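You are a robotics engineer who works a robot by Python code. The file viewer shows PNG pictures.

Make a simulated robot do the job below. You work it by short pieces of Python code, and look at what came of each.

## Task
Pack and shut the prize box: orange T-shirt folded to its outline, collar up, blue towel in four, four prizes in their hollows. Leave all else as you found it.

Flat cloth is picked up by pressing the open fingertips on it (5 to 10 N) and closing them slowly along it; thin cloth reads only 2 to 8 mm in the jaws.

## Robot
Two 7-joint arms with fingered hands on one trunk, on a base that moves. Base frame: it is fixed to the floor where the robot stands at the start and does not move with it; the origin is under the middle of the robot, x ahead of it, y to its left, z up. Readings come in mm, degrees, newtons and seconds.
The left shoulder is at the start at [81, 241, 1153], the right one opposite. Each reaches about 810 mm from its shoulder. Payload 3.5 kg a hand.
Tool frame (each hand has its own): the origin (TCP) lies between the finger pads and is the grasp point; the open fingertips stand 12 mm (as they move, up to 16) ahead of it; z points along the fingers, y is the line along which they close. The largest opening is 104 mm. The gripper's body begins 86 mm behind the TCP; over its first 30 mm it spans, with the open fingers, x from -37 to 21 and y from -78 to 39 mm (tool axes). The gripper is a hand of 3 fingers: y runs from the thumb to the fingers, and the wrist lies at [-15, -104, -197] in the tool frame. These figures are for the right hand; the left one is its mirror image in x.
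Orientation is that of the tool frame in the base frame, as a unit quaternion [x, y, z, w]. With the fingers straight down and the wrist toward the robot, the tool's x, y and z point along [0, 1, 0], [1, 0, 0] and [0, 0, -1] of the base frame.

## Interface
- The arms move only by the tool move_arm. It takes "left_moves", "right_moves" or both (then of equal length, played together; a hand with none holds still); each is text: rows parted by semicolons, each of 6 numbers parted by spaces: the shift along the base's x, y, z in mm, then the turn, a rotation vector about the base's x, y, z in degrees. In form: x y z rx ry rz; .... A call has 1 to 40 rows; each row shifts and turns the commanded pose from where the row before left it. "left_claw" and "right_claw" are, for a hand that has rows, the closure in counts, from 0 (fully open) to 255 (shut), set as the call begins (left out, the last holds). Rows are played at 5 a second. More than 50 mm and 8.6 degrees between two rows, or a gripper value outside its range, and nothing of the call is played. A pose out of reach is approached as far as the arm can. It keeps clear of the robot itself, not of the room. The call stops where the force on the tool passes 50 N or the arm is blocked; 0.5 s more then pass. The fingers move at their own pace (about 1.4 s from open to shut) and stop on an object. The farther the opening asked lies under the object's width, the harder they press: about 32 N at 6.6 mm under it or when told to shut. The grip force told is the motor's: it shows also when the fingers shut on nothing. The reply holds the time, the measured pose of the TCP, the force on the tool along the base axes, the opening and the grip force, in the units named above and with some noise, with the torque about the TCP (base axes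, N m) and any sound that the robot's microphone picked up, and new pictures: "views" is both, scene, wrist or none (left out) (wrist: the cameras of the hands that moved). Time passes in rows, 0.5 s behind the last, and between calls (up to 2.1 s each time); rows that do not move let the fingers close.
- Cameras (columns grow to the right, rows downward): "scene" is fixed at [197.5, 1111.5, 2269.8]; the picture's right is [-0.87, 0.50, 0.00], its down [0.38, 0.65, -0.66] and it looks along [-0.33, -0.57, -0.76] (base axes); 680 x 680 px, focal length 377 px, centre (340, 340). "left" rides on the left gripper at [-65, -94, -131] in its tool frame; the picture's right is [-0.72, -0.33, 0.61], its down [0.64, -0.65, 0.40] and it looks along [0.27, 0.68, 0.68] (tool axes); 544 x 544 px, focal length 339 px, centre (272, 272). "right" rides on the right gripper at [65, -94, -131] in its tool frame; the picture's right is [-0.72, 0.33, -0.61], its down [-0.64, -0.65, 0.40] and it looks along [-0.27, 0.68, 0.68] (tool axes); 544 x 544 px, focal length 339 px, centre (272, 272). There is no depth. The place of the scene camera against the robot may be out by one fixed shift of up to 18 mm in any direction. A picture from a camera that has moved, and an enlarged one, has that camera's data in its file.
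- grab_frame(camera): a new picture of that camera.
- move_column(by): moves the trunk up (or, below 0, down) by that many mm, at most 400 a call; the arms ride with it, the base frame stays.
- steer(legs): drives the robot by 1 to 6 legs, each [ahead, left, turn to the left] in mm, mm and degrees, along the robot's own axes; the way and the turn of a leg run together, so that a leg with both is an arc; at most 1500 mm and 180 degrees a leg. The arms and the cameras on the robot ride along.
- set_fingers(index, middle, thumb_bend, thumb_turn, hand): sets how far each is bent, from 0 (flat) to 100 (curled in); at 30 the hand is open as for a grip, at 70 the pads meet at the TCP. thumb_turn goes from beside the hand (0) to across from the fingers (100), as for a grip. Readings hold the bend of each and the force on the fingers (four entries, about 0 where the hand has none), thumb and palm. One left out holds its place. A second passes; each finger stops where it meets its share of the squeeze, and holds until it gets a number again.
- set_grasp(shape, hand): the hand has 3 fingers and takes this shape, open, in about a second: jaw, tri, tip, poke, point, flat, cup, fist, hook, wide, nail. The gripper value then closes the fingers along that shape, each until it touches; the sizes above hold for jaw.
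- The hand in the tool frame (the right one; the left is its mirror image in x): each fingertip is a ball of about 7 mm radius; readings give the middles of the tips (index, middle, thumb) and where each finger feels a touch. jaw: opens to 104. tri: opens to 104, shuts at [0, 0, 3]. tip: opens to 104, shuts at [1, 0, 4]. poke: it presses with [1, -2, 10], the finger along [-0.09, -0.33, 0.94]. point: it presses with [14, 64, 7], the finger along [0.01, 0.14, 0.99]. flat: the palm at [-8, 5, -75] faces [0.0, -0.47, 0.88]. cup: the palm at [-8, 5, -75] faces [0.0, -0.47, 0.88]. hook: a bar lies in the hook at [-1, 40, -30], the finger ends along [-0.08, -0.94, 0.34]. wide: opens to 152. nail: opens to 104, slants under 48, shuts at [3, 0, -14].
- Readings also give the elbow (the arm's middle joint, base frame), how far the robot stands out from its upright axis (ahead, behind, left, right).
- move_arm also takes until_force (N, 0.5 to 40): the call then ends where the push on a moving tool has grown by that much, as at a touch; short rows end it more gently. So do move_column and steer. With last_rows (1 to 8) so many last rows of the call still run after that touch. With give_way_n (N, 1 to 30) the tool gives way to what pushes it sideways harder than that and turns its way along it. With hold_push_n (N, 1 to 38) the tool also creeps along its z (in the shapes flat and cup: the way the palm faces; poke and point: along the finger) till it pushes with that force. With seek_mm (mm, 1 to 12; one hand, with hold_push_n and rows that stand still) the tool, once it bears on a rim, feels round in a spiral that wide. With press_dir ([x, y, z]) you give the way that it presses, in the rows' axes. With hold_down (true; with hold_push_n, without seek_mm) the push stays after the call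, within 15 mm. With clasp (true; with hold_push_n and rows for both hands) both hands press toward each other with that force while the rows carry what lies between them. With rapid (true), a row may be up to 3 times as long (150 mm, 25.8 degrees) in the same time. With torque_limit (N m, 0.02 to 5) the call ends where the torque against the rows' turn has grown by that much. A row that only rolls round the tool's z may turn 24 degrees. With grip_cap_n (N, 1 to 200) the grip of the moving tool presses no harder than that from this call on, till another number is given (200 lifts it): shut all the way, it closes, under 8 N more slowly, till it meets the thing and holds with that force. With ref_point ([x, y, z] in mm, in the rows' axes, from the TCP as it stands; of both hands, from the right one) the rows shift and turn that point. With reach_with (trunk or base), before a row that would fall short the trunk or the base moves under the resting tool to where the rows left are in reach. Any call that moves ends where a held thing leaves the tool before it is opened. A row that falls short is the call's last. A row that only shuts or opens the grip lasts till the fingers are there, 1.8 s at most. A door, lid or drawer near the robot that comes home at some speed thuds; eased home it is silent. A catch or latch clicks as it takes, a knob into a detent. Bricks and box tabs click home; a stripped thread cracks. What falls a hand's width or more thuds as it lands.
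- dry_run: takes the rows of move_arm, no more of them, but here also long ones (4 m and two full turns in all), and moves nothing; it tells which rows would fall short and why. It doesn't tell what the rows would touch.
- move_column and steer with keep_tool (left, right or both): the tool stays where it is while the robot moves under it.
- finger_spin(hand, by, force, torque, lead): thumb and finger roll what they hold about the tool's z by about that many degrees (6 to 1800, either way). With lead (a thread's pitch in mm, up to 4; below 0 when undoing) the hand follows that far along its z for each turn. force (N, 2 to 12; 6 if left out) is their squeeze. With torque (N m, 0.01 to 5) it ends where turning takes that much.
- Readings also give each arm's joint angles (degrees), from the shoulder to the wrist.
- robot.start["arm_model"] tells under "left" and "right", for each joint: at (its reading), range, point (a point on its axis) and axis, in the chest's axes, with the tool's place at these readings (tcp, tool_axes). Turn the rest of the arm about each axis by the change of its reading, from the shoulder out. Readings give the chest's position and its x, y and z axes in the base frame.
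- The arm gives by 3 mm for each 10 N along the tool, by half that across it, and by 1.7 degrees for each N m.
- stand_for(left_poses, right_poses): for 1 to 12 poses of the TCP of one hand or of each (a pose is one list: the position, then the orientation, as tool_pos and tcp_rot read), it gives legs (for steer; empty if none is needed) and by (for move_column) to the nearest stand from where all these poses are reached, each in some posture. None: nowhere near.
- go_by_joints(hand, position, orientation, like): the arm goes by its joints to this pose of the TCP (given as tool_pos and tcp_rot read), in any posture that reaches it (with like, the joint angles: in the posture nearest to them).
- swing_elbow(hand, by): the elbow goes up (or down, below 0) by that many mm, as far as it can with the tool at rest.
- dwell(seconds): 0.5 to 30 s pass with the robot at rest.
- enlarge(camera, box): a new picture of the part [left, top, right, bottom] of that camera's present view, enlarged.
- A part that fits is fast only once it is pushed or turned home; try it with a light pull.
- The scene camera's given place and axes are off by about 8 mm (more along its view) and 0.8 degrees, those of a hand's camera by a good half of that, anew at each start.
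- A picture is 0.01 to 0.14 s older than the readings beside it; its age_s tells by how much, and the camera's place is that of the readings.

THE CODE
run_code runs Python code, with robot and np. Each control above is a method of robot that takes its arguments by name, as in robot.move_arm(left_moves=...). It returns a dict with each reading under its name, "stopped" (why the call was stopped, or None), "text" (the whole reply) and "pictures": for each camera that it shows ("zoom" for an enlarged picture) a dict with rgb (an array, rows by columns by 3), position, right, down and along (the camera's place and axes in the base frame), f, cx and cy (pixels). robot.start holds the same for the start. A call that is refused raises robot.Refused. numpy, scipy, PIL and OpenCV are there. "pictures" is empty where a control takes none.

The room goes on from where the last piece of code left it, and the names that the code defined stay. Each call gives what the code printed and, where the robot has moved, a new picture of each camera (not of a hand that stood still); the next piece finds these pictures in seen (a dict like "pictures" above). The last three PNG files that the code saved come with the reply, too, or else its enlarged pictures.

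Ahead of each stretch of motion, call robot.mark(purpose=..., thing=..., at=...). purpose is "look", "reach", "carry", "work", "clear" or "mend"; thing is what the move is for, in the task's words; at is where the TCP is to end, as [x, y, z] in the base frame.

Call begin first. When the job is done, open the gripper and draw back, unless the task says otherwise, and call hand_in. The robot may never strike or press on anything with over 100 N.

Request:
begin()

```text
The code runs in /workdir/runs/start0.
time: 0.0
left_tool_pos: [501.1, 265.2, 1141.4]
left_tcp_rot: [0.707, 0.707, 0.0, 0.0]
left_force: [0.8, -0.9, 0.0]
left_ft_torque: [0.02, 0.01, 0.02]
left_grip_width: 103.7
left_finger_force: 0.1
left_shape: jaw
left_bend: [30.0, 30.0, 30.0, 97.0]
left_finger forces: [0.0, 0.0, 0.0, 0.0, 0.0, 0.1]
left_fingertips: [[-5.8, 57.3, 3.1], [10.6, 59.3, 4.7], [0.7, -58.6, 1.8]]
left_joint angles: [91.1, 47.8, -38.4, 112.9, 67.1, -112.8, 46.8]
left_elbow: [297.3, 451.5, 1142.6]
right_tool_pos: [513.4, -226.7, 1106.7]
right_tcp_rot: [0.707, 0.707, 0.0, 0.001]
right_force: [-0.7, 0.2, 0.0]
right_ft_torque: [0.02, 0.02, -0.03]
right_grip_width: 103.7
right_finger_force: 0.0
right_shape: jaw
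right_bend: [30.0, 30.0, 30.0, 97.0]
right_finger forces: [0.0, 0.0, 0.1, 0.0, 0.0, 0.0]
right_fingertips: [[5.7, 57.8, 3.6], [-10.8, 58.9, 4.0], [-0.2, -58.5, 2.2]]
right_joint angles: [92.0, 46.3, -48.3, 114.7, -115.0, 106.7, -126.4]
right_elbow: [308.3, -444.2, 1143.5]
trunk travel left (down, up): [-250.0, 504.0]
robot x, y, heading: [-3.1, -1.7, -0.0]
stands out: [590.0, 240.0, 530.0, 519.0]
chest position: [61.5, 0.4, 1154.9]
chest axes: [[0.9853, 0.0, -0.1709], [0.0, 1.0, 0.0], [0.1709, 0.0, 0.9853]]
at 0 s; pictures: scene, right, left
```

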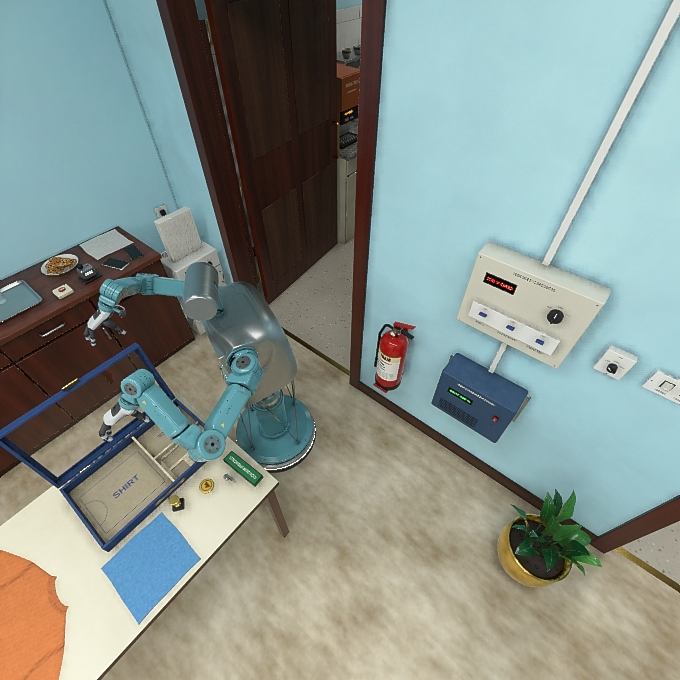

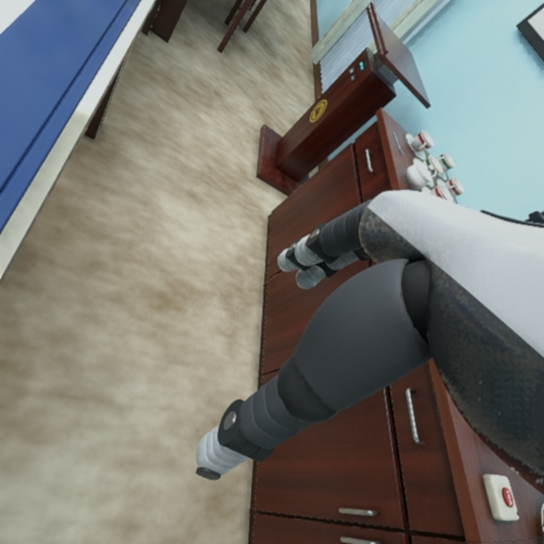

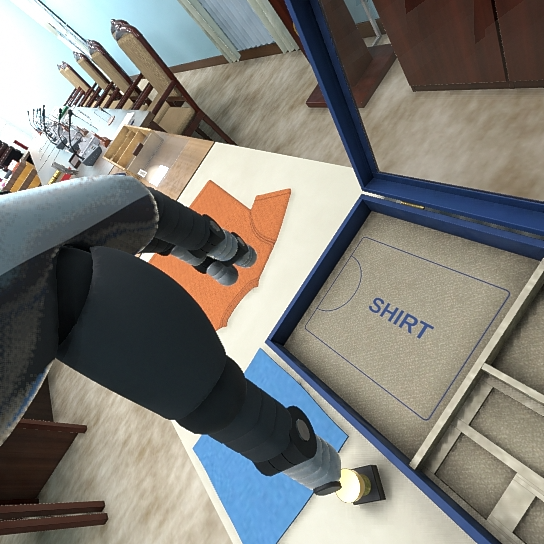

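```python
import numpy as np, json
from PIL import Image
print(robot.start.keys())
print(json.dumps(robot.start['arm_model'],default=str))
for k,v in robot.start['pictures'].items():
    print(k,{a:b for a,b in v.items() if a!='rgb'})
z=robot.enlarge(camera='scene',box=[0,330,330,660])
print({a:b for a,b in z['pictures']['zoom'].items() if a!='rgb'})
z2=robot.enlarge(camera='scene',box=[120,400,280,560])
z3=robot.enlarge(camera='scene',box=[0,500,180,680])
```

```text
dict_keys(['stopped', 'text', 'time', 'left_tool_pos', 'left_tcp_rot', 'left_force', 'left_ft_torque', 'left_grip_width', 'left_finger_force', 'left_shape', 'left_bend', 'left_finger forces', 'left_fingertips', 'left_joint angles', 'left_elbow', 'right_tool_pos', 'right_tcp_rot', 'right_force', 'right_ft_torque', 'right_grip_width', 'right_finger_force', 'right_shape', 'right_bend', 'right_finger forces', 'right_fingertips', 'right_joint angles', 'right_elbow', 'trunk travel left (down, up)', 'robot x, y, heading', 'stands out', 'chest position', 'chest axes', 'pictures', 'arm_model'])
{"left": {"at": [91.09, 47.83, -38.41, 112.87, 67.1, -112.76, 46.82], "range": [[-66.0, 170.0], [-23.0, 147.0], [-147.0, 147.0], [2.0, 144.0], [-164.0, 164.0], [-115.0, 115.0], [-172.0, 172.0]], "point": [[20.0, 173.5, 0.0], [20.0, 240.5, 0.0], [80.7, 307.6, 1.2], [235.2, 452.1, 26.6], [271.3, 407.1, 100.4], [299.6, 279.9, 237.6], [339.8, 279.9, 200.0]], "axis": [[0.0, -1.0, 0.0], [-0.019, 0.0, 0.9998], [-0.6712, -0.7412, -0.0128], [0.5925, -0.526, -0.6101], [-0.1496, 0.6723, -0.725], [-0.4987, -0.6844, -0.5318], [-0.7294, -0.0002, 0.6841]], "slides": [false, false, false, false, false, false, false], "tcp": [436.2, 264.8, 61.1], "tool_axes": [[-0.0002, 1.0, 0.0], [0.9853, 0.0002, 0.1708], [0.1708, 0.0, -0.9853]]}, "right":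 {"at": [92.01, 46.29, -48.31, 114.74, -114.97, 106.66, -126.41], "range": [[-66.0, 170.0], [-23.0, 147.0], [-147.0, 147.0], [2.0, 144.0], [-164.0, 164.0], [-115.0, 115.0], [-172.0, 172.0]], "point": [[20.0, -173.5, 0.0], [20.0, -240.5, 0.0], [82.5, -305.9, 2.2], [243.1, -443.7, 26.9], [283.4, -387.7, 90.2], [317.4, -241.7, 205.8], [357.5, -241.7, 168.2]], "axis": [[0.0, -1.0, 0.0], [0.035, 0.0, -0.9994], [0.6906, -0.7228, 0.0242], [-0.5066, -0.4596, 0.7294], [0.1798, 0.7711, 0.6108], [-0.5505, 0.5934, -0.5872], [0.7295, -0.0001, -0.684]], "slides": [false, false, false, false, false, false, false], "tcp": [454.0, -226.6, 29.3], "tool_axes": [[0.0, 1.0, -0.0001], [0.9853, 0.0, 0.1709], [0.1709, -0.0001, -0.9853]]}}
scene {'position': array([ 197.5, 1111.5, 2269.8]), 'right': array([-0.8659,  0.5002,  0.    ]), 'down': array([ 0.3779,  0.6542, -0.6551]), 'along': array([-0.3277, -0.5673, -0.7556]), 'f': 376.9, 'cx': 340.0, 'cy': 340.0, 'age_s': 0.042}
right {'position': array([ 419. , -162.2, 1238.7]), 'right': array([ 0.3258, -0.72  ,  0.6128]), 'down': array([-0.654 , -0.6396, -0.4039]), 'along': array([ 0.6827, -0.2692, -0.6792]), 'f': 338.6, 'cx': 272.0, 'cy': 272.0, 'age_s': 0.035}
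left {'position': array([ 408.7,  199. , 1272.8]), 'right': array([-0.3245, -0.7199, -0.6136]), 'down': array([-0.6536,  0.6395, -0.4047]), 'along': array([ 0.6837,  0.2697, -0.678 ]), 'f': 338.6, 'cx': 272.0, 'cy': 272.0, 'age_s': 0.041}
{'position': array([ 197.5, 1111.5, 2269.8]), 'right': array([-0.8659,  0.5002,  0.    ]), 'down': array([ 0.3779,  0.6542, -0.6551]), 'along': array([-0.3277, -0.5673, -0.7556]), 'f': 776.7, 'cx': 700.6, 'cy': 20.6, 'age_s': 0.042}
at 0 s; pictures: 002_zoom.png, 003_zoom.png, 004_zoom.png
```

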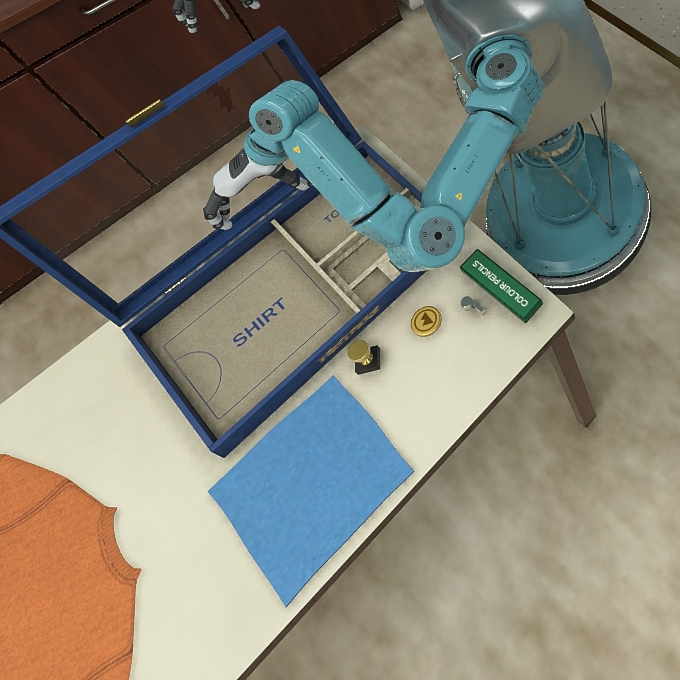

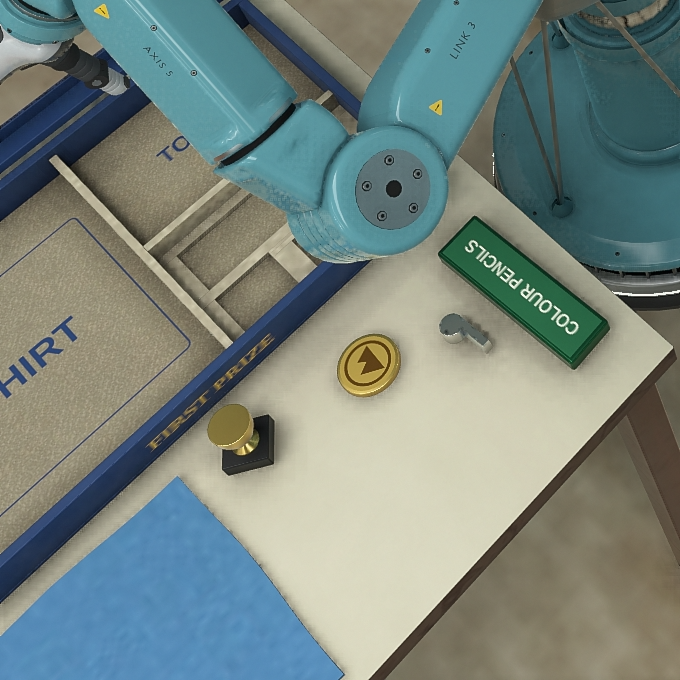

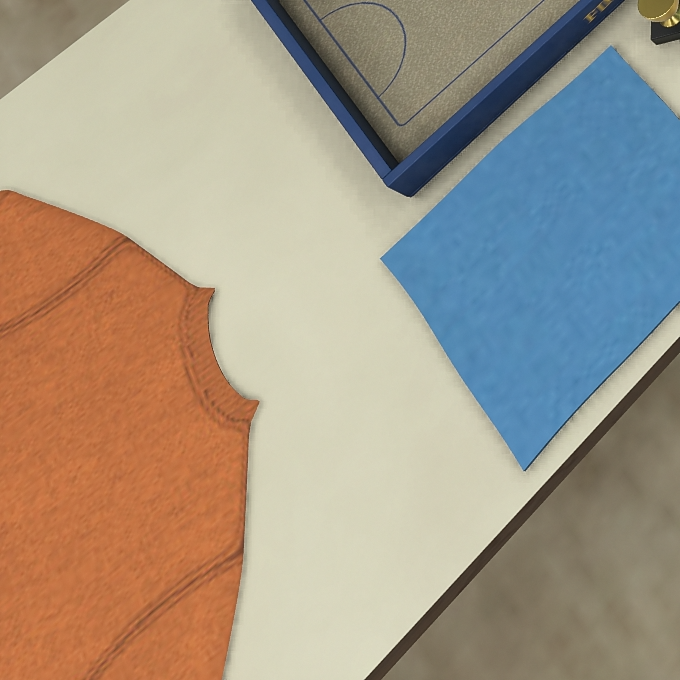

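```python
S=robot.start['pictures']
z4=robot.enlarge(camera='left',box=[330,330,544,544])
z5=robot.enlarge(camera='left',box=[90,110,330,350])
z6=robot.enlarge(camera='left',box=[250,150,544,444])
```

```text
at 0 s; pictures: 005_zoom.png, 006_zoom.png, 007_zoom.png
```

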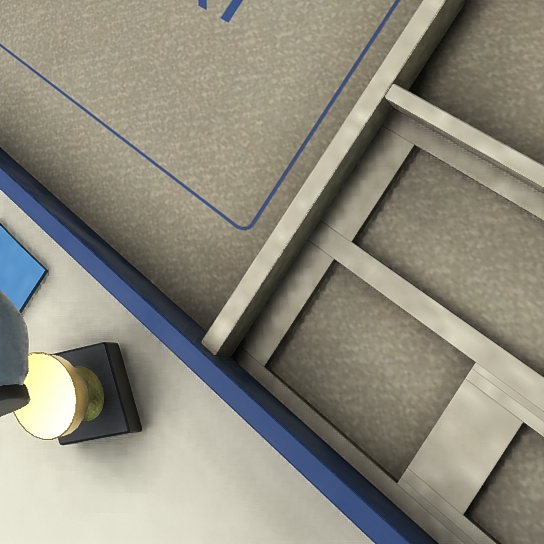

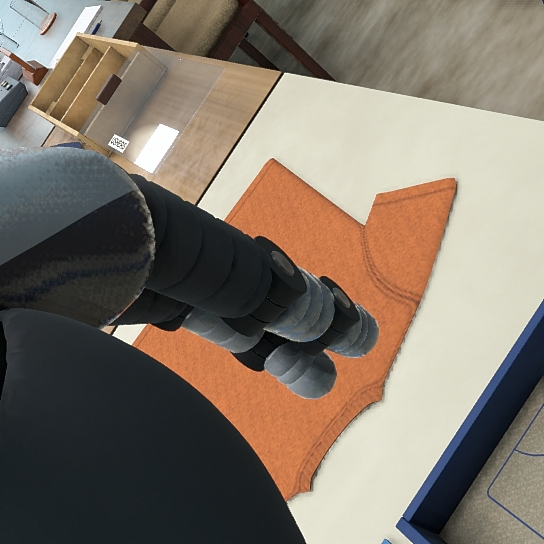

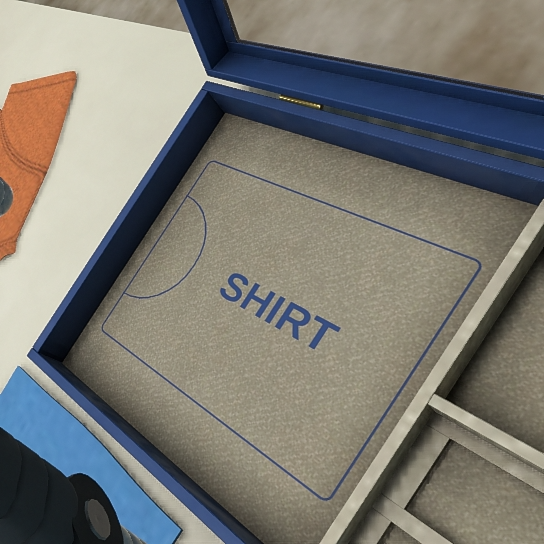

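```python
def P(r,name=None):
    p=r['pictures']; 
    return p[name] if name else list(p.values())[0]
def ray(c,u,v):
    d=np.array(c['along'])+np.array(c['right'])*(u-c['cx'])/c['f']+np.array(c['down'])*(v-c['cy'])/c['f']
    return np.array(c['position'],float),d/np.linalg.norm(d)
def onz(c,u,v,z):
    o,d=ray(c,u,v); return o+d*(z-o[2])/d[2]
def tri(*obs):
    A=np.zeros((3,3));b=np.zeros(3)
    for c,u,v in obs:
        o,d=ray(c,u,v);M=np.eye(3)-np.outer(d,d);A+=M;b+=M@o
    x=np.linalg.solve(A,b)
    e=[np.linalg.norm(np.cross(x-ray(c,u,v)[0],ray(c,u,v)[1])) for c,u,v in obs]
    return x.round(1),np.round(e,1)
def proj(c,p):
    q=np.array(p,float)-c['position'];zz=q@c['along']
    return np.array([c['cx']+c['f']*(q@c['right'])/zz,c['cy']+c['f']*(q@c['down'])/zz])
c1,c2,c3,c4,c5,c6=[P(x) for x in (z,z2,z3,z4,z5,z6)]
for n,a,b in [('ol far-back',(164,345),(211,160)),('ol near-back',(284,249),(483,262)),('ol near-front',(341,314),(328,502)),('ol far-front',(219,420),(100,330)),
 ('towel',(334,376),(181,530)),('towel2',(208,491),(19,366)),('box corner front top',(213,447),(28,353)),('box corner back top',(123,328),(206,83))]:
    print(n,tri((c1,*a),(c6,*b)))
print('collar',tri((c3,214,289),(c5,383,398)),tri((c3,259,402),(c5,312,490)))
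print('sleeve',tri((c3,8,190),(c5,457,179)))
print('trophy top',tri((c2,230,426),(c4,45,395)))
```

```text
ol far-back (array([805.4, 201.2, 799.5]), array([4.3, 4.3]))
ol near-back (array([581.6, 115.4, 801.5]), array([0.3, 0.3]))
ol near-front (array([516.1, 294.3, 783.9]), array([1.3, 1.3]))
ol far-front (array([738.6, 382.4, 793.1]), array([4.3, 4.3]))
towel (array([553. , 401.9, 783.2]), array([2.1, 2.1]))
towel2 (array([772.7, 484.7, 785. ]), array([5., 5.]))
box corner front top (array([738.9, 441.4, 835. ]), array([3.2, 3.2]))
box corner back top (array([849.5, 157.4, 838.4]), array([5.8, 5.8]))
collar (array([907.1, 435.1, 781. ]), array([5.5, 5.5])) (array([879.4, 546.1, 779.7]), array([6.3, 6.3]))
sleeve (array([1066.9,  253.6,  786.3]), array([3.4, 3.4]))
trophy top (array([491.6, 406.8, 838.7]), array([2., 2.]))
at 0 s; pictures: none, as the robot has not moved
```

```python
import cv2
from PIL import ImageDraw
def rect(c,z,x0,x1,y0,y1,s=1.0,R=None,O=None,grid=100,name=None):
    # top view; columns = +u, rows = -v in frame (O,R)
    W=int((x1-x0)*s);H=int((y1-y0)*s)
    u=x0+(np.arange(W)+.5)/s; v=y1-(np.arange(H)+.5)/s
    U,V=np.meshgrid(u,v)
    if R is None: R=np.eye(2);O=np.zeros(2)
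    X=O[0]+R[0,0]*U+R[0,1]*V;Y=O[1]+R[1,0]*U+R[1,1]*V
    Q=np.stack([X,Y,np.full_like(X,z)],-1)-c['position']
    zz=Q@c['along']
    mu=c['cx']+c['f']*(Q@c['right'])/zz-.5;mv=c['cy']+c['f']*(Q@c['down'])/zz-.5
    mu[zz<=1]=-10
    im=cv2.remap(np.ascontiguousarray(c['rgb']).astype(np.uint8),mu.astype(np.float32),mv.astype(np.float32),cv2.INTER_CUBIC)
    I=Image.fromarray(im)
    if grid:
        d=ImageDraw.Draw(I,'RGBA')
        for g in np.arange(np.ceil(x0/grid)*grid,x1,grid):
            d.line([((g-x0)*s,0),((g-x0)*s,H)],fill=(255,0,0,70));d.text(((g-x0)*s+2,2),str(int(g)),fill=(255,0,0,255))
        for g in np.arange(np.ceil(y0/grid)*grid,y1,grid):
            d.line([(0,(y1-g)*s),(W,(y1-g)*s)],fill=(255,0,0,70));d.text((2,(y1-g)*s+2),str(int(g)),fill=(255,0,0,255))
    if name: I.save(name)
    return I
rect(S['scene'],780,-300,1500,-300,1300,0.55,name='a.png')
rect(S['left'],780,200,1900,-200,1200,0.55,name='b.png')
rect(S['scene'],0,-1500,1500,-1000,2500,0.28,name='c.png',grid=250)
for p in [(575,316),(240,678),(365,129),(0,400)]: print(onz(c1,*p,780))
```

```text
[132.3331221  519.32186532 780.        ]
[772.52038089 758.72981554 780.        ]
[ 371.94923967 -105.84725645  780.        ]
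[1081.12343494  143.42263705  780.        ]
at 0 s; pictures: a.png, b.png, c.png
```

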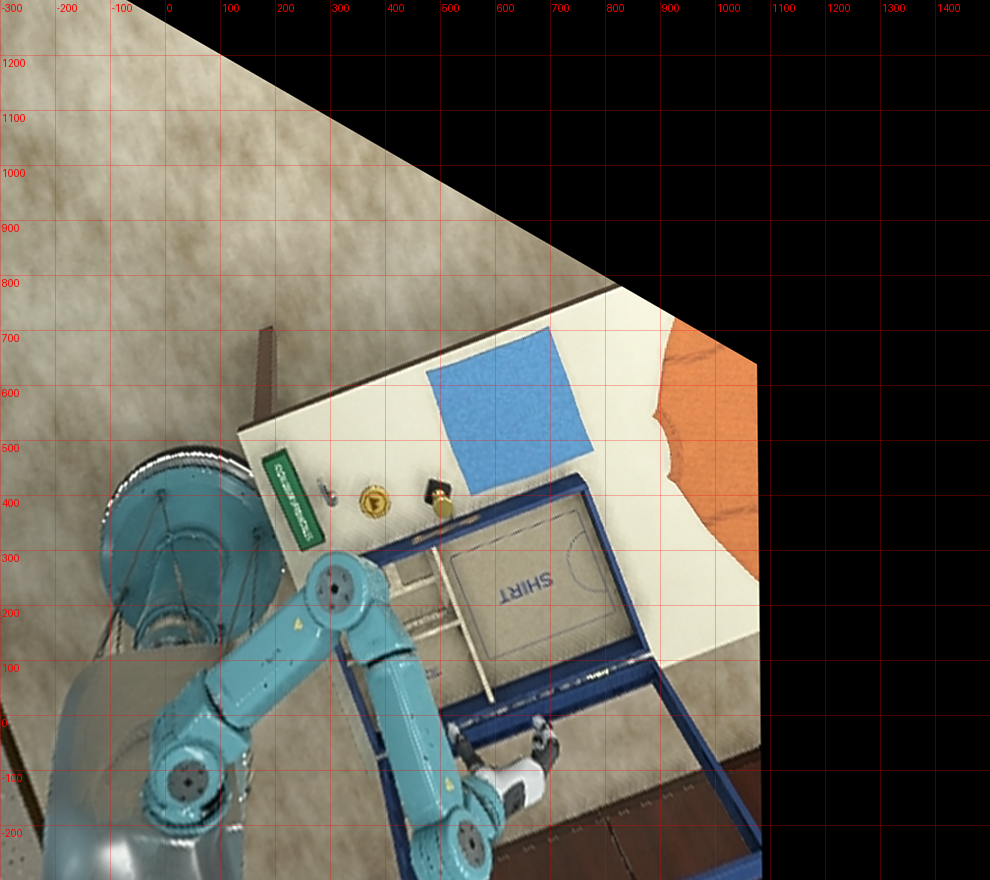

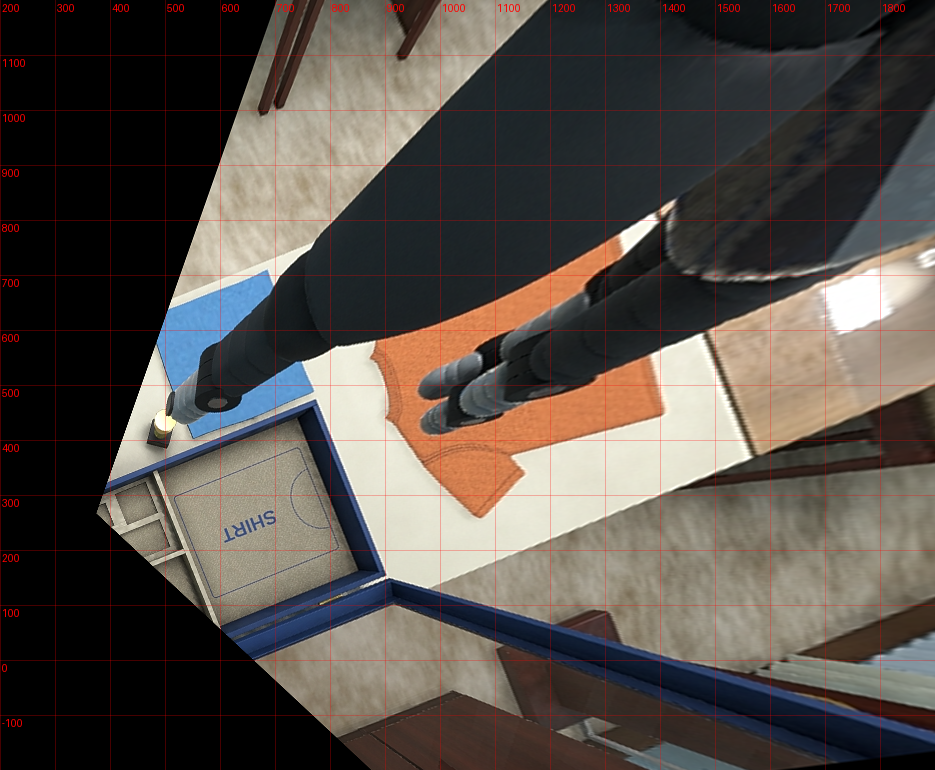

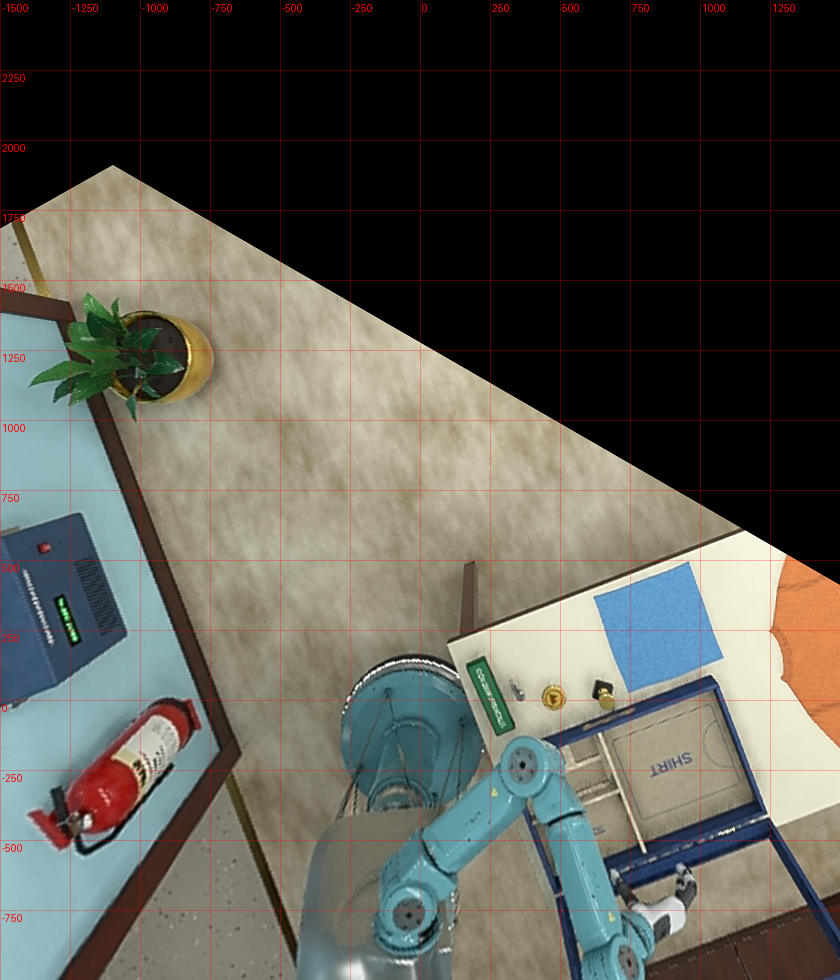

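```python
za=robot.enlarge(camera='scene',box=[150,240,390,480])
zb=robot.enlarge(camera='left',box=[0,330,214,544])
zc=robot.enlarge(camera='left',box=[0,0,260,260])
th=np.radians(20.5)
Lh=np.array([np.cos(th),np.sin(th),0]);Ah=np.array([np.sin(th),-np.cos(th),0]);Zh=np.array([0,0,1.])
O=np.array([132.,519.,0])
RT=np.stack([Ah,Lh,Zh],1)
def toT(p): return RT.T@(np.array(p,float)-O)
def toB(t): return O+RT@np.array(t,float)
np.set_printoptions(suppress=True,precision=1,linewidth=150)
for n,p in [('rhand',robot.start['right_tool_pos']),('lhand',robot.start['left_tool_pos']),('base',[0,0,0]),('boxfrontL',[738.9,441.4,835]),('boxbackL',[849.5,157.4,838])]:
    print(n,toT(p))
# lid corner (right end) : ray intersect with planes L=const
o,d=ray(c1,283,28)
for Lc in (0,20,40,60):
    t=(Lc-toT(o)[1])/(RT.T@d)[1]; print('lid R corner',toT(o+t*d))
o,d=ray(S['left'],290,0)
for Lc in (535,545,555):
    t=(Lc-toT(o)[1])/(RT.T@d)[1]; print('lid L edge',toT(o+t*d))
print('chair',toT(onz(S['left'],104,505,0)),toT(onz(S['left'],83,432,0)))
```

```text
rhand [ 832.    96.1 1106.7]
lhand [ 367.   256.8 1141.4]
base [ 439.9 -305.4    0. ]
boxfrontL [285.2 541.3 835. ]
boxbackL [590.  545.4 838. ]
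lid R corner [873.6  -0.  974.9]
lid R corner [ 769.    20.  1071.2]
lid R corner [ 664.5   40.  1167.5]
lid R corner [ 559.9   60.  1263.9]
lid L edge [ 656.6  535.  1125.8]
lid L edge [ 663.3  545.  1122. ]
lid L edge [ 670.   555.  1118.2]
chair [-1284.2  1598.6     0. ] [-1336.8  2229.5     0. ]
at 0 s; pictures: 008_zoom.png, 009_zoom.png, 010_zoom.png
```

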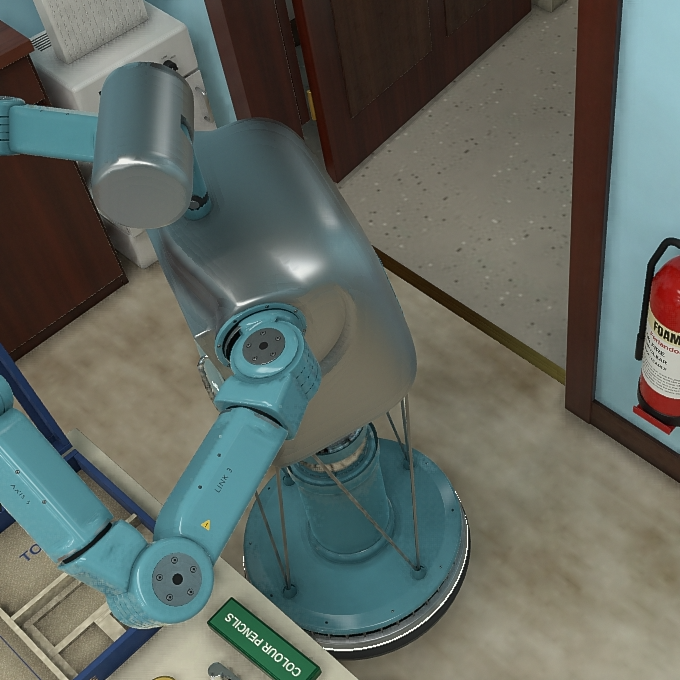

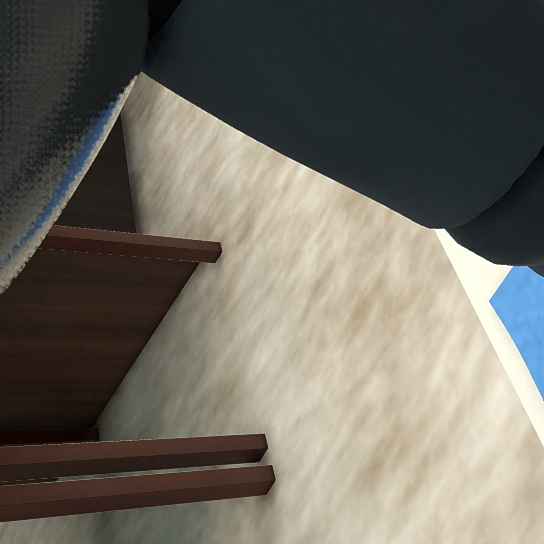

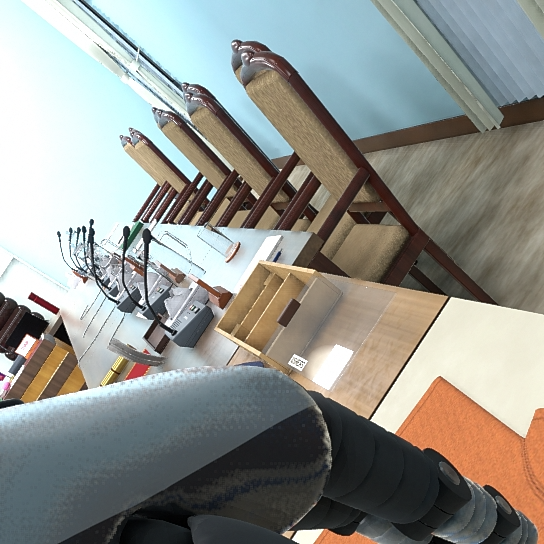

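```python
from scipy.spatial.transform import Rotation as Rot
def onL(c,u,v,Lc):
    o,d=ray(c,u,v);t=(Lc-toT(o)[1])/(RT.T@d)[1];return toT(o+t*d)
sc=S['scene']
print(toT(onz(sc,360,391,0)),toT(onz(sc,500,485,0)),toT(onz(sc,535,555,0)))
for p in [(452,354),(529,392),(486,243),(610,290),(405,325)]: print(p,onL(sc,*p,-975))
for p in [(432,404),(496,443),(457,319),(559,367)]: print(p,onL(sc,*p,-860))
def Rdown(yaw=0,pitch=0,roll=0):
    # tool orientation in table frame: fingers down, wrist toward robot; pitch>0: fingers point ahead; roll about A
    R0=np.array([[0,1,0],[1,0,0],[0,0,-1.]]).T
    return Rot.from_euler('x',roll,degrees=True).as_matrix()@Rot.from_euler('y',-pitch,degrees=True).as_matrix()@Rot.from_euler('z',yaw,degrees=True).as_matrix()@R0
def poseB(t,R): return list(toB(t))+list(Rot.from_matrix(RT@R).as_quat())
def legsend(r,start):
    return r
for pit in (0,15):
    r=robot.stand_for(left_poses=[poseB((460,1170,795),Rdown(0,pit)),poseB((130,1170,795),Rdown(0,pit))],right_poses=[poseB((540,860,795),Rdown(0,pit)),poseB((80,820,795),Rdown(0,pit))])
    print(r['text'])
```

```text
[ 303.2 -969.1    0. ] [-747.9 -972.9    0. ] [-1048.1  -740.1     0. ]
(452, 354) [-218.9 -975.   828.1]
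(529, 392) [-593.4 -975.   855.5]
(486, 243) [-199.3 -975.  1460.3]
(610, 290) [-618.9 -975.  1468.9]
(405, 325) [  57.5 -975.   848.6]
(432, 404) [-237.4 -860.   528.1]
(496, 443) [-595.2 -860.   538.7]
(457, 319) [-219.2 -860.  1166.1]
(559, 367) [-621.8 -860.  1182.7]
legs: None
by: None
legs: None
by: None
at 0 s; pictures: scene
```

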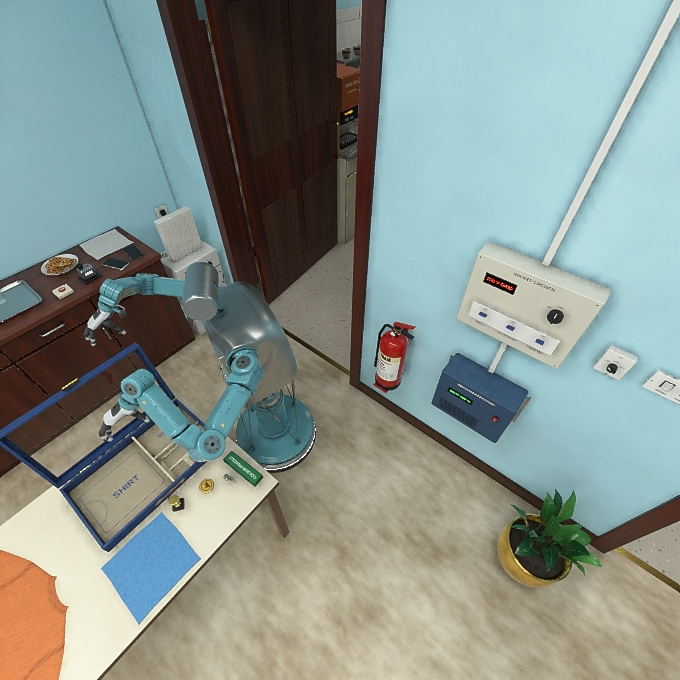

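```python
last=robot.start
def baseT(r=None):
    r=r or last
    x,y,h=r['robot x, y, heading'];t=toT([x,y,0]);return np.array([t[0],t[1],h+69.5])
def leg(p,q,arc=True):
    h=np.radians(p[2]);d=np.array(q[:2],float)-p[:2]
    b=np.array([d[0]*np.cos(h)+d[1]*np.sin(h),-d[0]*np.sin(h)+d[1]*np.cos(h)])
    t=np.radians(q[2]-p[2])
    if arc and abs(t)>1e-4:
        V=np.array([[np.sin(t),-(1-np.cos(t))],[1-np.cos(t),np.sin(t)]])/t
        b=np.linalg.solve(V,b)
    return [round(float(b[0]),1),round(float(b[1]),1),round(float(q[2]-p[2]),2)]
def show(r):
    global last
    last=r
    print('t',r['time'],'stop',r['stopped'],'base',baseT(r),'chest',toT(r['chest position']),'travel',r['trunk travel left (down, up)'])
    for h in('left','right'):
        if h+'_tool_pos' in r:
            print(' ',h,toT(r[h+'_tool_pos']),'F',RT.T@np.array(r[h+'_force']),'w',r[h+'_grip_width'],'gf',r[h+'_finger_force'],'ff',r[h+'_finger forces'],'j',r[h+'_joint angles'],'elb',toT(r[h+'_elbow']))
    for l in r['text'].split('\n'):
        k=l.split(':')[0]
        if k not in r or 'sound' in k: print('  >',l)
robot.mark(purpose='reach',thing='orange T-shirt',at=list(toB((500,850,900))))
l=leg(baseT(),np.array([150,-315,42.]));print(l)
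r=robot.steer(legs=[l]);show(r)
```

```text
[-170.1, 238.9, -27.5]
t 2.4 stop None base [ 151.3 -314.7   42.2] chest [ 193.6 -273.2 1156.1] travel [-250.0, 504.0]
  left [ 340.9  217.9 1141.8] F [ 0.5  0.9 -0.3] w 103.7 gf 0.1 ff [0.1, 0.1, 0.1, 0.0, 0.0, 0.0] j [91.1, 47.8, -38.4, 112.9, 67.1, -112.8, 46.8] elb [  64.8  220.6 1141.1]
  right [ 682.3 -136.8 1107.1] F [-0.2 -0.  -0.1] w 103.7 gf 0.0 ff [0.0, 0.0, 0.1, 0.0, 0.1, 0.1] j [92.0, 46.3, -48.3, 114.7, -115.0, 106.7, -126.4] elb [ 674.1 -438.5 1142.1]
at 2 s; pictures: scene, right, left
```

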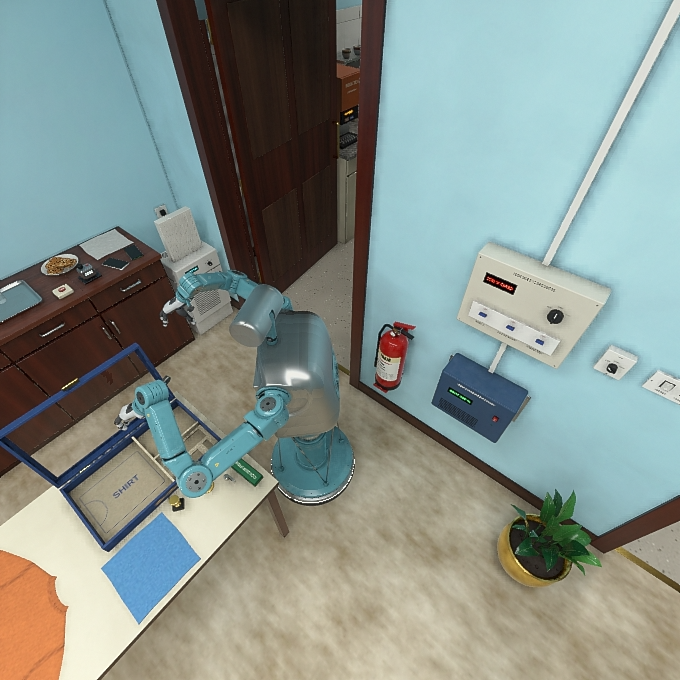

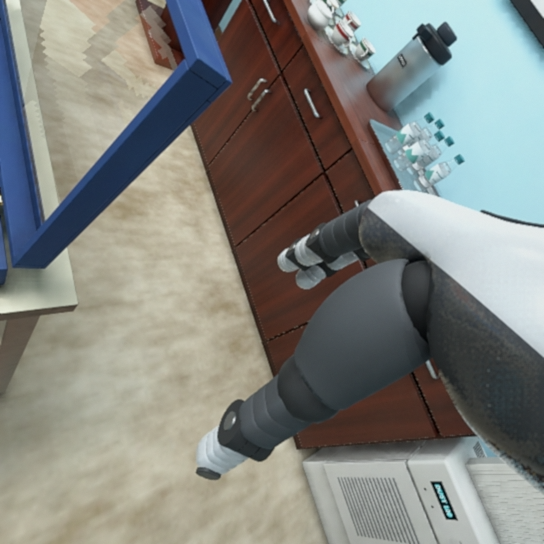

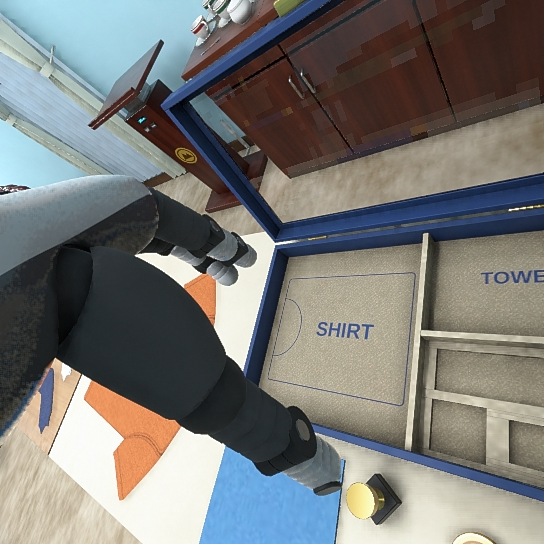

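```python
V={}
V['p1']=dict(seen)
V['p1z']=P(robot.enlarge(camera='left',box=[330,300,544,544]))
V['p1s']=P(robot.enlarge(camera='scene',box=[200,270,440,510]))
p1=np.array([-215,-270,12.]);p2=np.array([-375,60,0.]);p3=np.array([-340,420,0.])
legs=[leg(baseT(),p1),leg(p1,p2),leg(p2,p3)];print(legs)
r=robot.steer(legs=legs);show(r)
```

```text
[[-309.3, 209.1, -30.2], [-124.9, 345.5, -12.0], [35.0, 360.0, 0.0]]
t 8.9 stop None base [-342.1  414.1   -0.1] chest [-280.7  414.9 1156.8] travel [-250.0, 504.0]
  left [ 158.1  677.8 1141.1] F [0.3 0.2 0.8] w 103.7 gf 0.1 ff [0.1, 0.0, 0.0, 0.0, 0.0, 0.0] j [91.1, 47.8, -38.4, 112.9, 67.1, -112.8, 46.8] elb [ -45.5  865.8 1143.2]
  right [ 169.5  186.4 1106.4] F [-0.  -0.3  1.1] w 103.7 gf 0.1 ff [0.0, 0.0, 0.1, 0.1, 0.0, 0.0] j [92.0, 46.3, -48.3, 114.7, -115.0, 106.7, -126.4] elb [ -39.4  -31.7 1140.2]
at 9 s; pictures: scene, right, left, 016_zoom.png, 017_zoom.png
```

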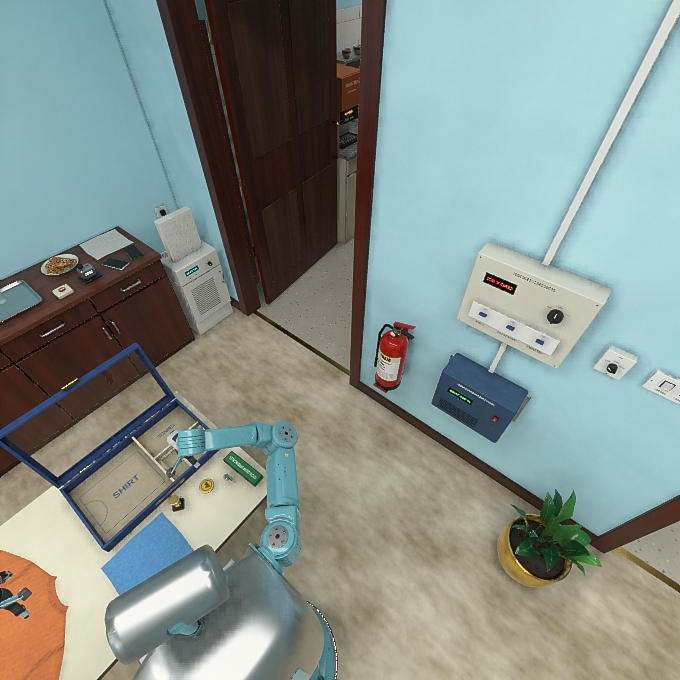

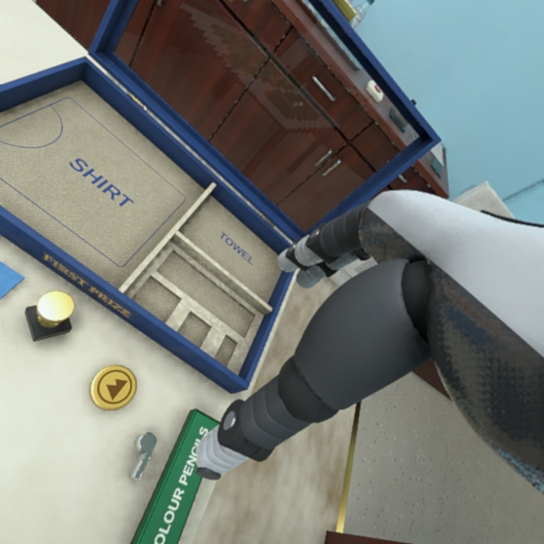

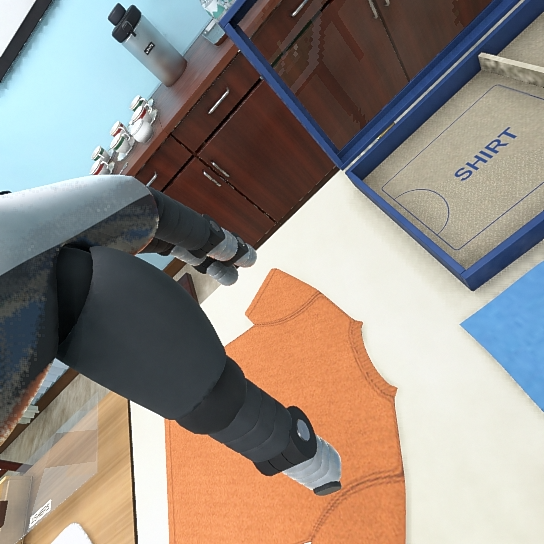

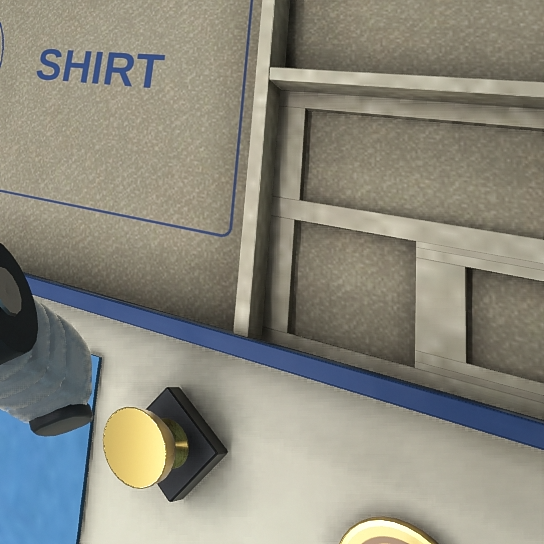

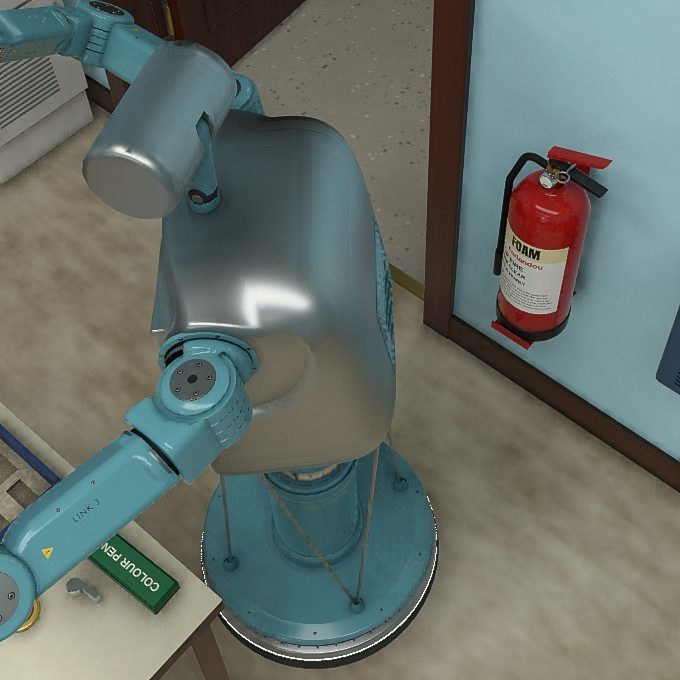

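```python
V['p3']=dict(seen)
V['p3a']=P(robot.enlarge(camera='right',box=[100,190,310,400]))
V['p3b']=P(robot.enlarge(camera='right',box=[0,270,250,520]))
V['p3c']=P(robot.enlarge(camera='left',box=[160,250,450,540]))
def curT(h,r=None):
    r=r or last
    return toT(r[h+'_tool_pos']),RT.T@Rot.from_quat(r[h+'_tcp_rot']).as_matrix()
def row(p0,R0,p1,R1):
    d=RT@(np.array(p1,float)-p0);w=RT@Rot.from_matrix(R1@R0.T).as_rotvec(degrees=True)
    return ' '.join('%.2f'%x for x in list(d)+list(w))
b=baseT()
for ahead in (700,750,800):
  for pit in (0,20):
    p,R=curT('right')
    q=np.array([b[0]+ahead,b[1]-130,795])
    d=robot.dry_run(right_moves=row(p,R,q,Rdown(0,pit)))
    print(ahead,pit,d['text'])
```

```text
700 0 every row is in reach
right fingertips at the last pose, as now bent (base frame): [[549.0, 231.0, 793.0], [533.0, 224.0, 792.0], [502.0, 339.0, 794.0]]
700 20 every row is in reach
right fingertips at the last pose, as now bent (base frame): [[548.0, 233.0, 813.0], [532.0, 226.0, 812.0], [504.0, 335.0, 774.0]]
750 0 right hand would fall short: row 1 (row 1: the arm is stretched; short by 18.0 mm and 0.0 degrees; the last pose is in reach with the trunk moved by -100.0 mm; with reach_with the robot looks for a place from which the rows are in reach)
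right fingertips at the last pose, as now bent (base frame): [[566.0, 184.0, 793.0], [551.0, 177.0, 792.0], [520.0, 292.0, 794.0]]
750 20 every row is in reach
right fingertips at the last pose, as now bent (base frame): [[565.0, 187.0, 813.0], [550.0, 179.0, 812.0], [521.0, 288.0, 774.0]]
800 0 right hand would fall short: row 1 (row 1: the arm is stretched; short by 73.0 mm and 0.0 degrees; the last pose is in reach with the trunk moved by -250.0 mm; with reach_with the robot looks for a place from which the rows are in reach)
right fingertips at the last pose, as now bent (base frame): [[584.0, 137.0, 793.0], [568.0, 130.0, 792.0], [537.0, 245.0, 794.0]]
800 20 right hand would fall short: row 1 (row 1: the arm is stretched; short by 23.0 mm and 1.0 degrees; the last pose is in reach with the trunk moved by -100.0 mm; with reach_with the robot looks for a place from which the rows are in reach)
right fingertips at the last pose, as now bent (base frame): [[583.0, 140.0, 813.0], [567.0, 132.0, 812.0], [539.0, 241.0, 774.0]]
at 9 s; pictures: scene, 020_zoom.png, 021_zoom.png, 022_zoom.png
```

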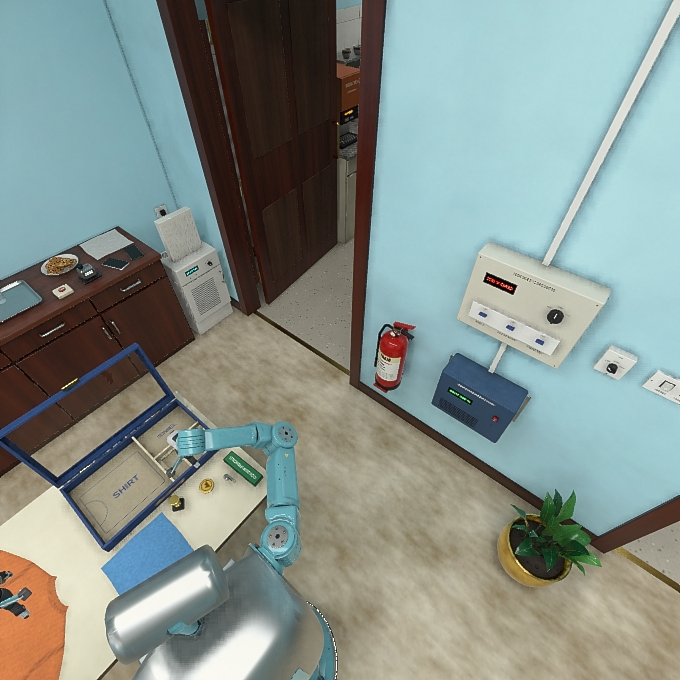

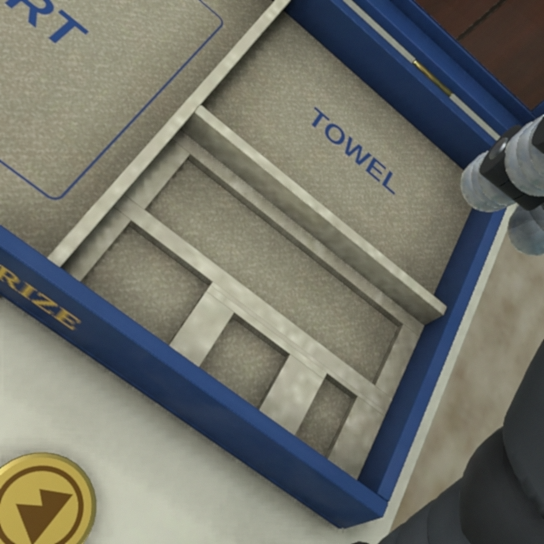

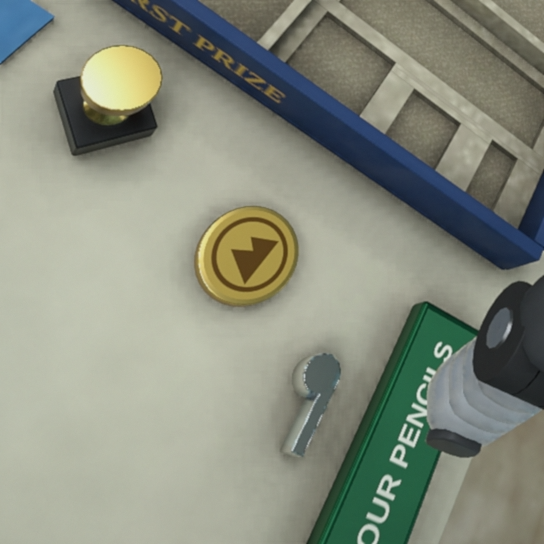

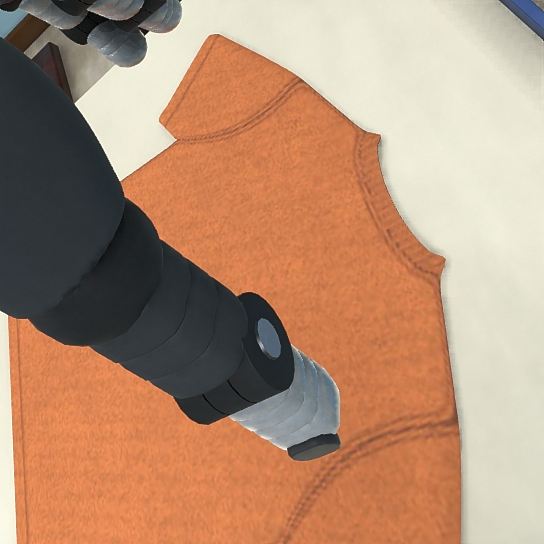

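```python
def inrobot(c,u,v,bp,y):
    o,d=ray(c,u,v);o=toT(o);d=RT.T@d
    h=np.radians(bp[2]);R=np.array([[np.cos(h),-np.sin(h),0],[np.sin(h),np.cos(h),0],[0,0,1]])
    o=R.T@(o-np.array([bp[0],bp[1],0]));d=R.T@d
    return o+d*(y-o[1])/d[1]
bp=(151.3,-314.7,42.2)
for y in (150,180):
    for uv in [(214,462),(230,474),(385,445),(190,379)]: print(y,uv,inrobot(V['p1s'],*uv,bp,y))
print(inrobot(V['p1s'],151,330,bp,0),inrobot(V['p1s'],151,330,bp,50))
bp=(439.9,-305.4,69.5)
for y in (150,180):
    for uv in [(283,465),(412,392)]: print(y,uv,inrobot(P(za),*uv,bp,y))
# top view in table frame as the robot sees it: right = -L, up = +A
def top(c,z,L0,L1,A0,A1,s=1.0,grid=50,name=None,polys=()):
    W=int((L1-L0)*s);H=int((A1-A0)*s)
    l=L1-(np.arange(W)+.5)/s;a=A1-(np.arange(H)+.5)/s
    Lg,Ag=np.meshgrid(l,a)
    Q=O+Ag[...,None]*Ah+Lg[...,None]*Lh+z*Zh-c['position']
    zz=Q@c['along']
    mu=c['cx']+c['f']*(Q@c['right'])/zz-.5;mv=c['cy']+c['f']*(Q@c['down'])/zz-.5
    mu[zz<=1]=-10
    im=cv2.remap(np.ascontiguousarray(c['rgb']).astype(np.uint8),mu.astype(np.float32),mv.astype(np.float32),cv2.INTER_CUBIC)
    I=Image.fromarray(im);d=ImageDraw.Draw(I,'RGBA')
    if grid:
        for g in np.arange(np.ceil(L0/grid)*grid,L1,grid):
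            d.line([((L1-g)*s,0),((L1-g)*s,H)],fill=(0,0,0,50));d.text(((L1-g)*s+2,2),str(int(g)),fill=(255,0,255,255))
        for g in np.arange(np.ceil(A0/grid)*grid,A1,grid):
            d.line([(0,(A1-g)*s),(W,(A1-g)*s)],fill=(0,0,0,50));d.text((2,(A1-g)*s+2),str(int(g)),fill=(255,0,255,255))
    for pl in polys:
        d.line([((L1-q[1])*s,(A1-q[0])*s) for q in pl],fill=(0,200,0,255),width=1)
    if name:I.save(name)
    return I
top(V['p3']['left'],782,200,1300,-50,700,0.9,name='a.png')
top(V['p1']['left'],782,200,1300,-50,700,0.9,name='b.png')
top(V['p3']['right'],786,-20,620,50,700,1.4,name='c.png')
```

```text
150 (214, 462) [117.3 150.  841.6]
150 (230, 474) [ 98.7 150.  801.8]
150 (385, 445) [-132.4  150.   870.9]
150 (190, 379) [ 118.7  150.  1071.2]
180 (214, 462) [107.9 180.  899.4]
180 (230, 474) [ 90.1 180.  861.2]
180 (385, 445) [-131.7  180.   927.5]
180 (190, 379) [ 109.3  180.  1119.7]
[202.3   0.  967. ] [ 184.5   50.  1040.1]
150 (283, 465) [103.3 150.  821.4]
150 (412, 392) [-123.3  150.   857.6]
180 (283, 465) [106.2 180.  866.6]
180 (412, 392) [-113.3  180.   901.7]
at 9 s; pictures: a.png, b.png, c.png
```

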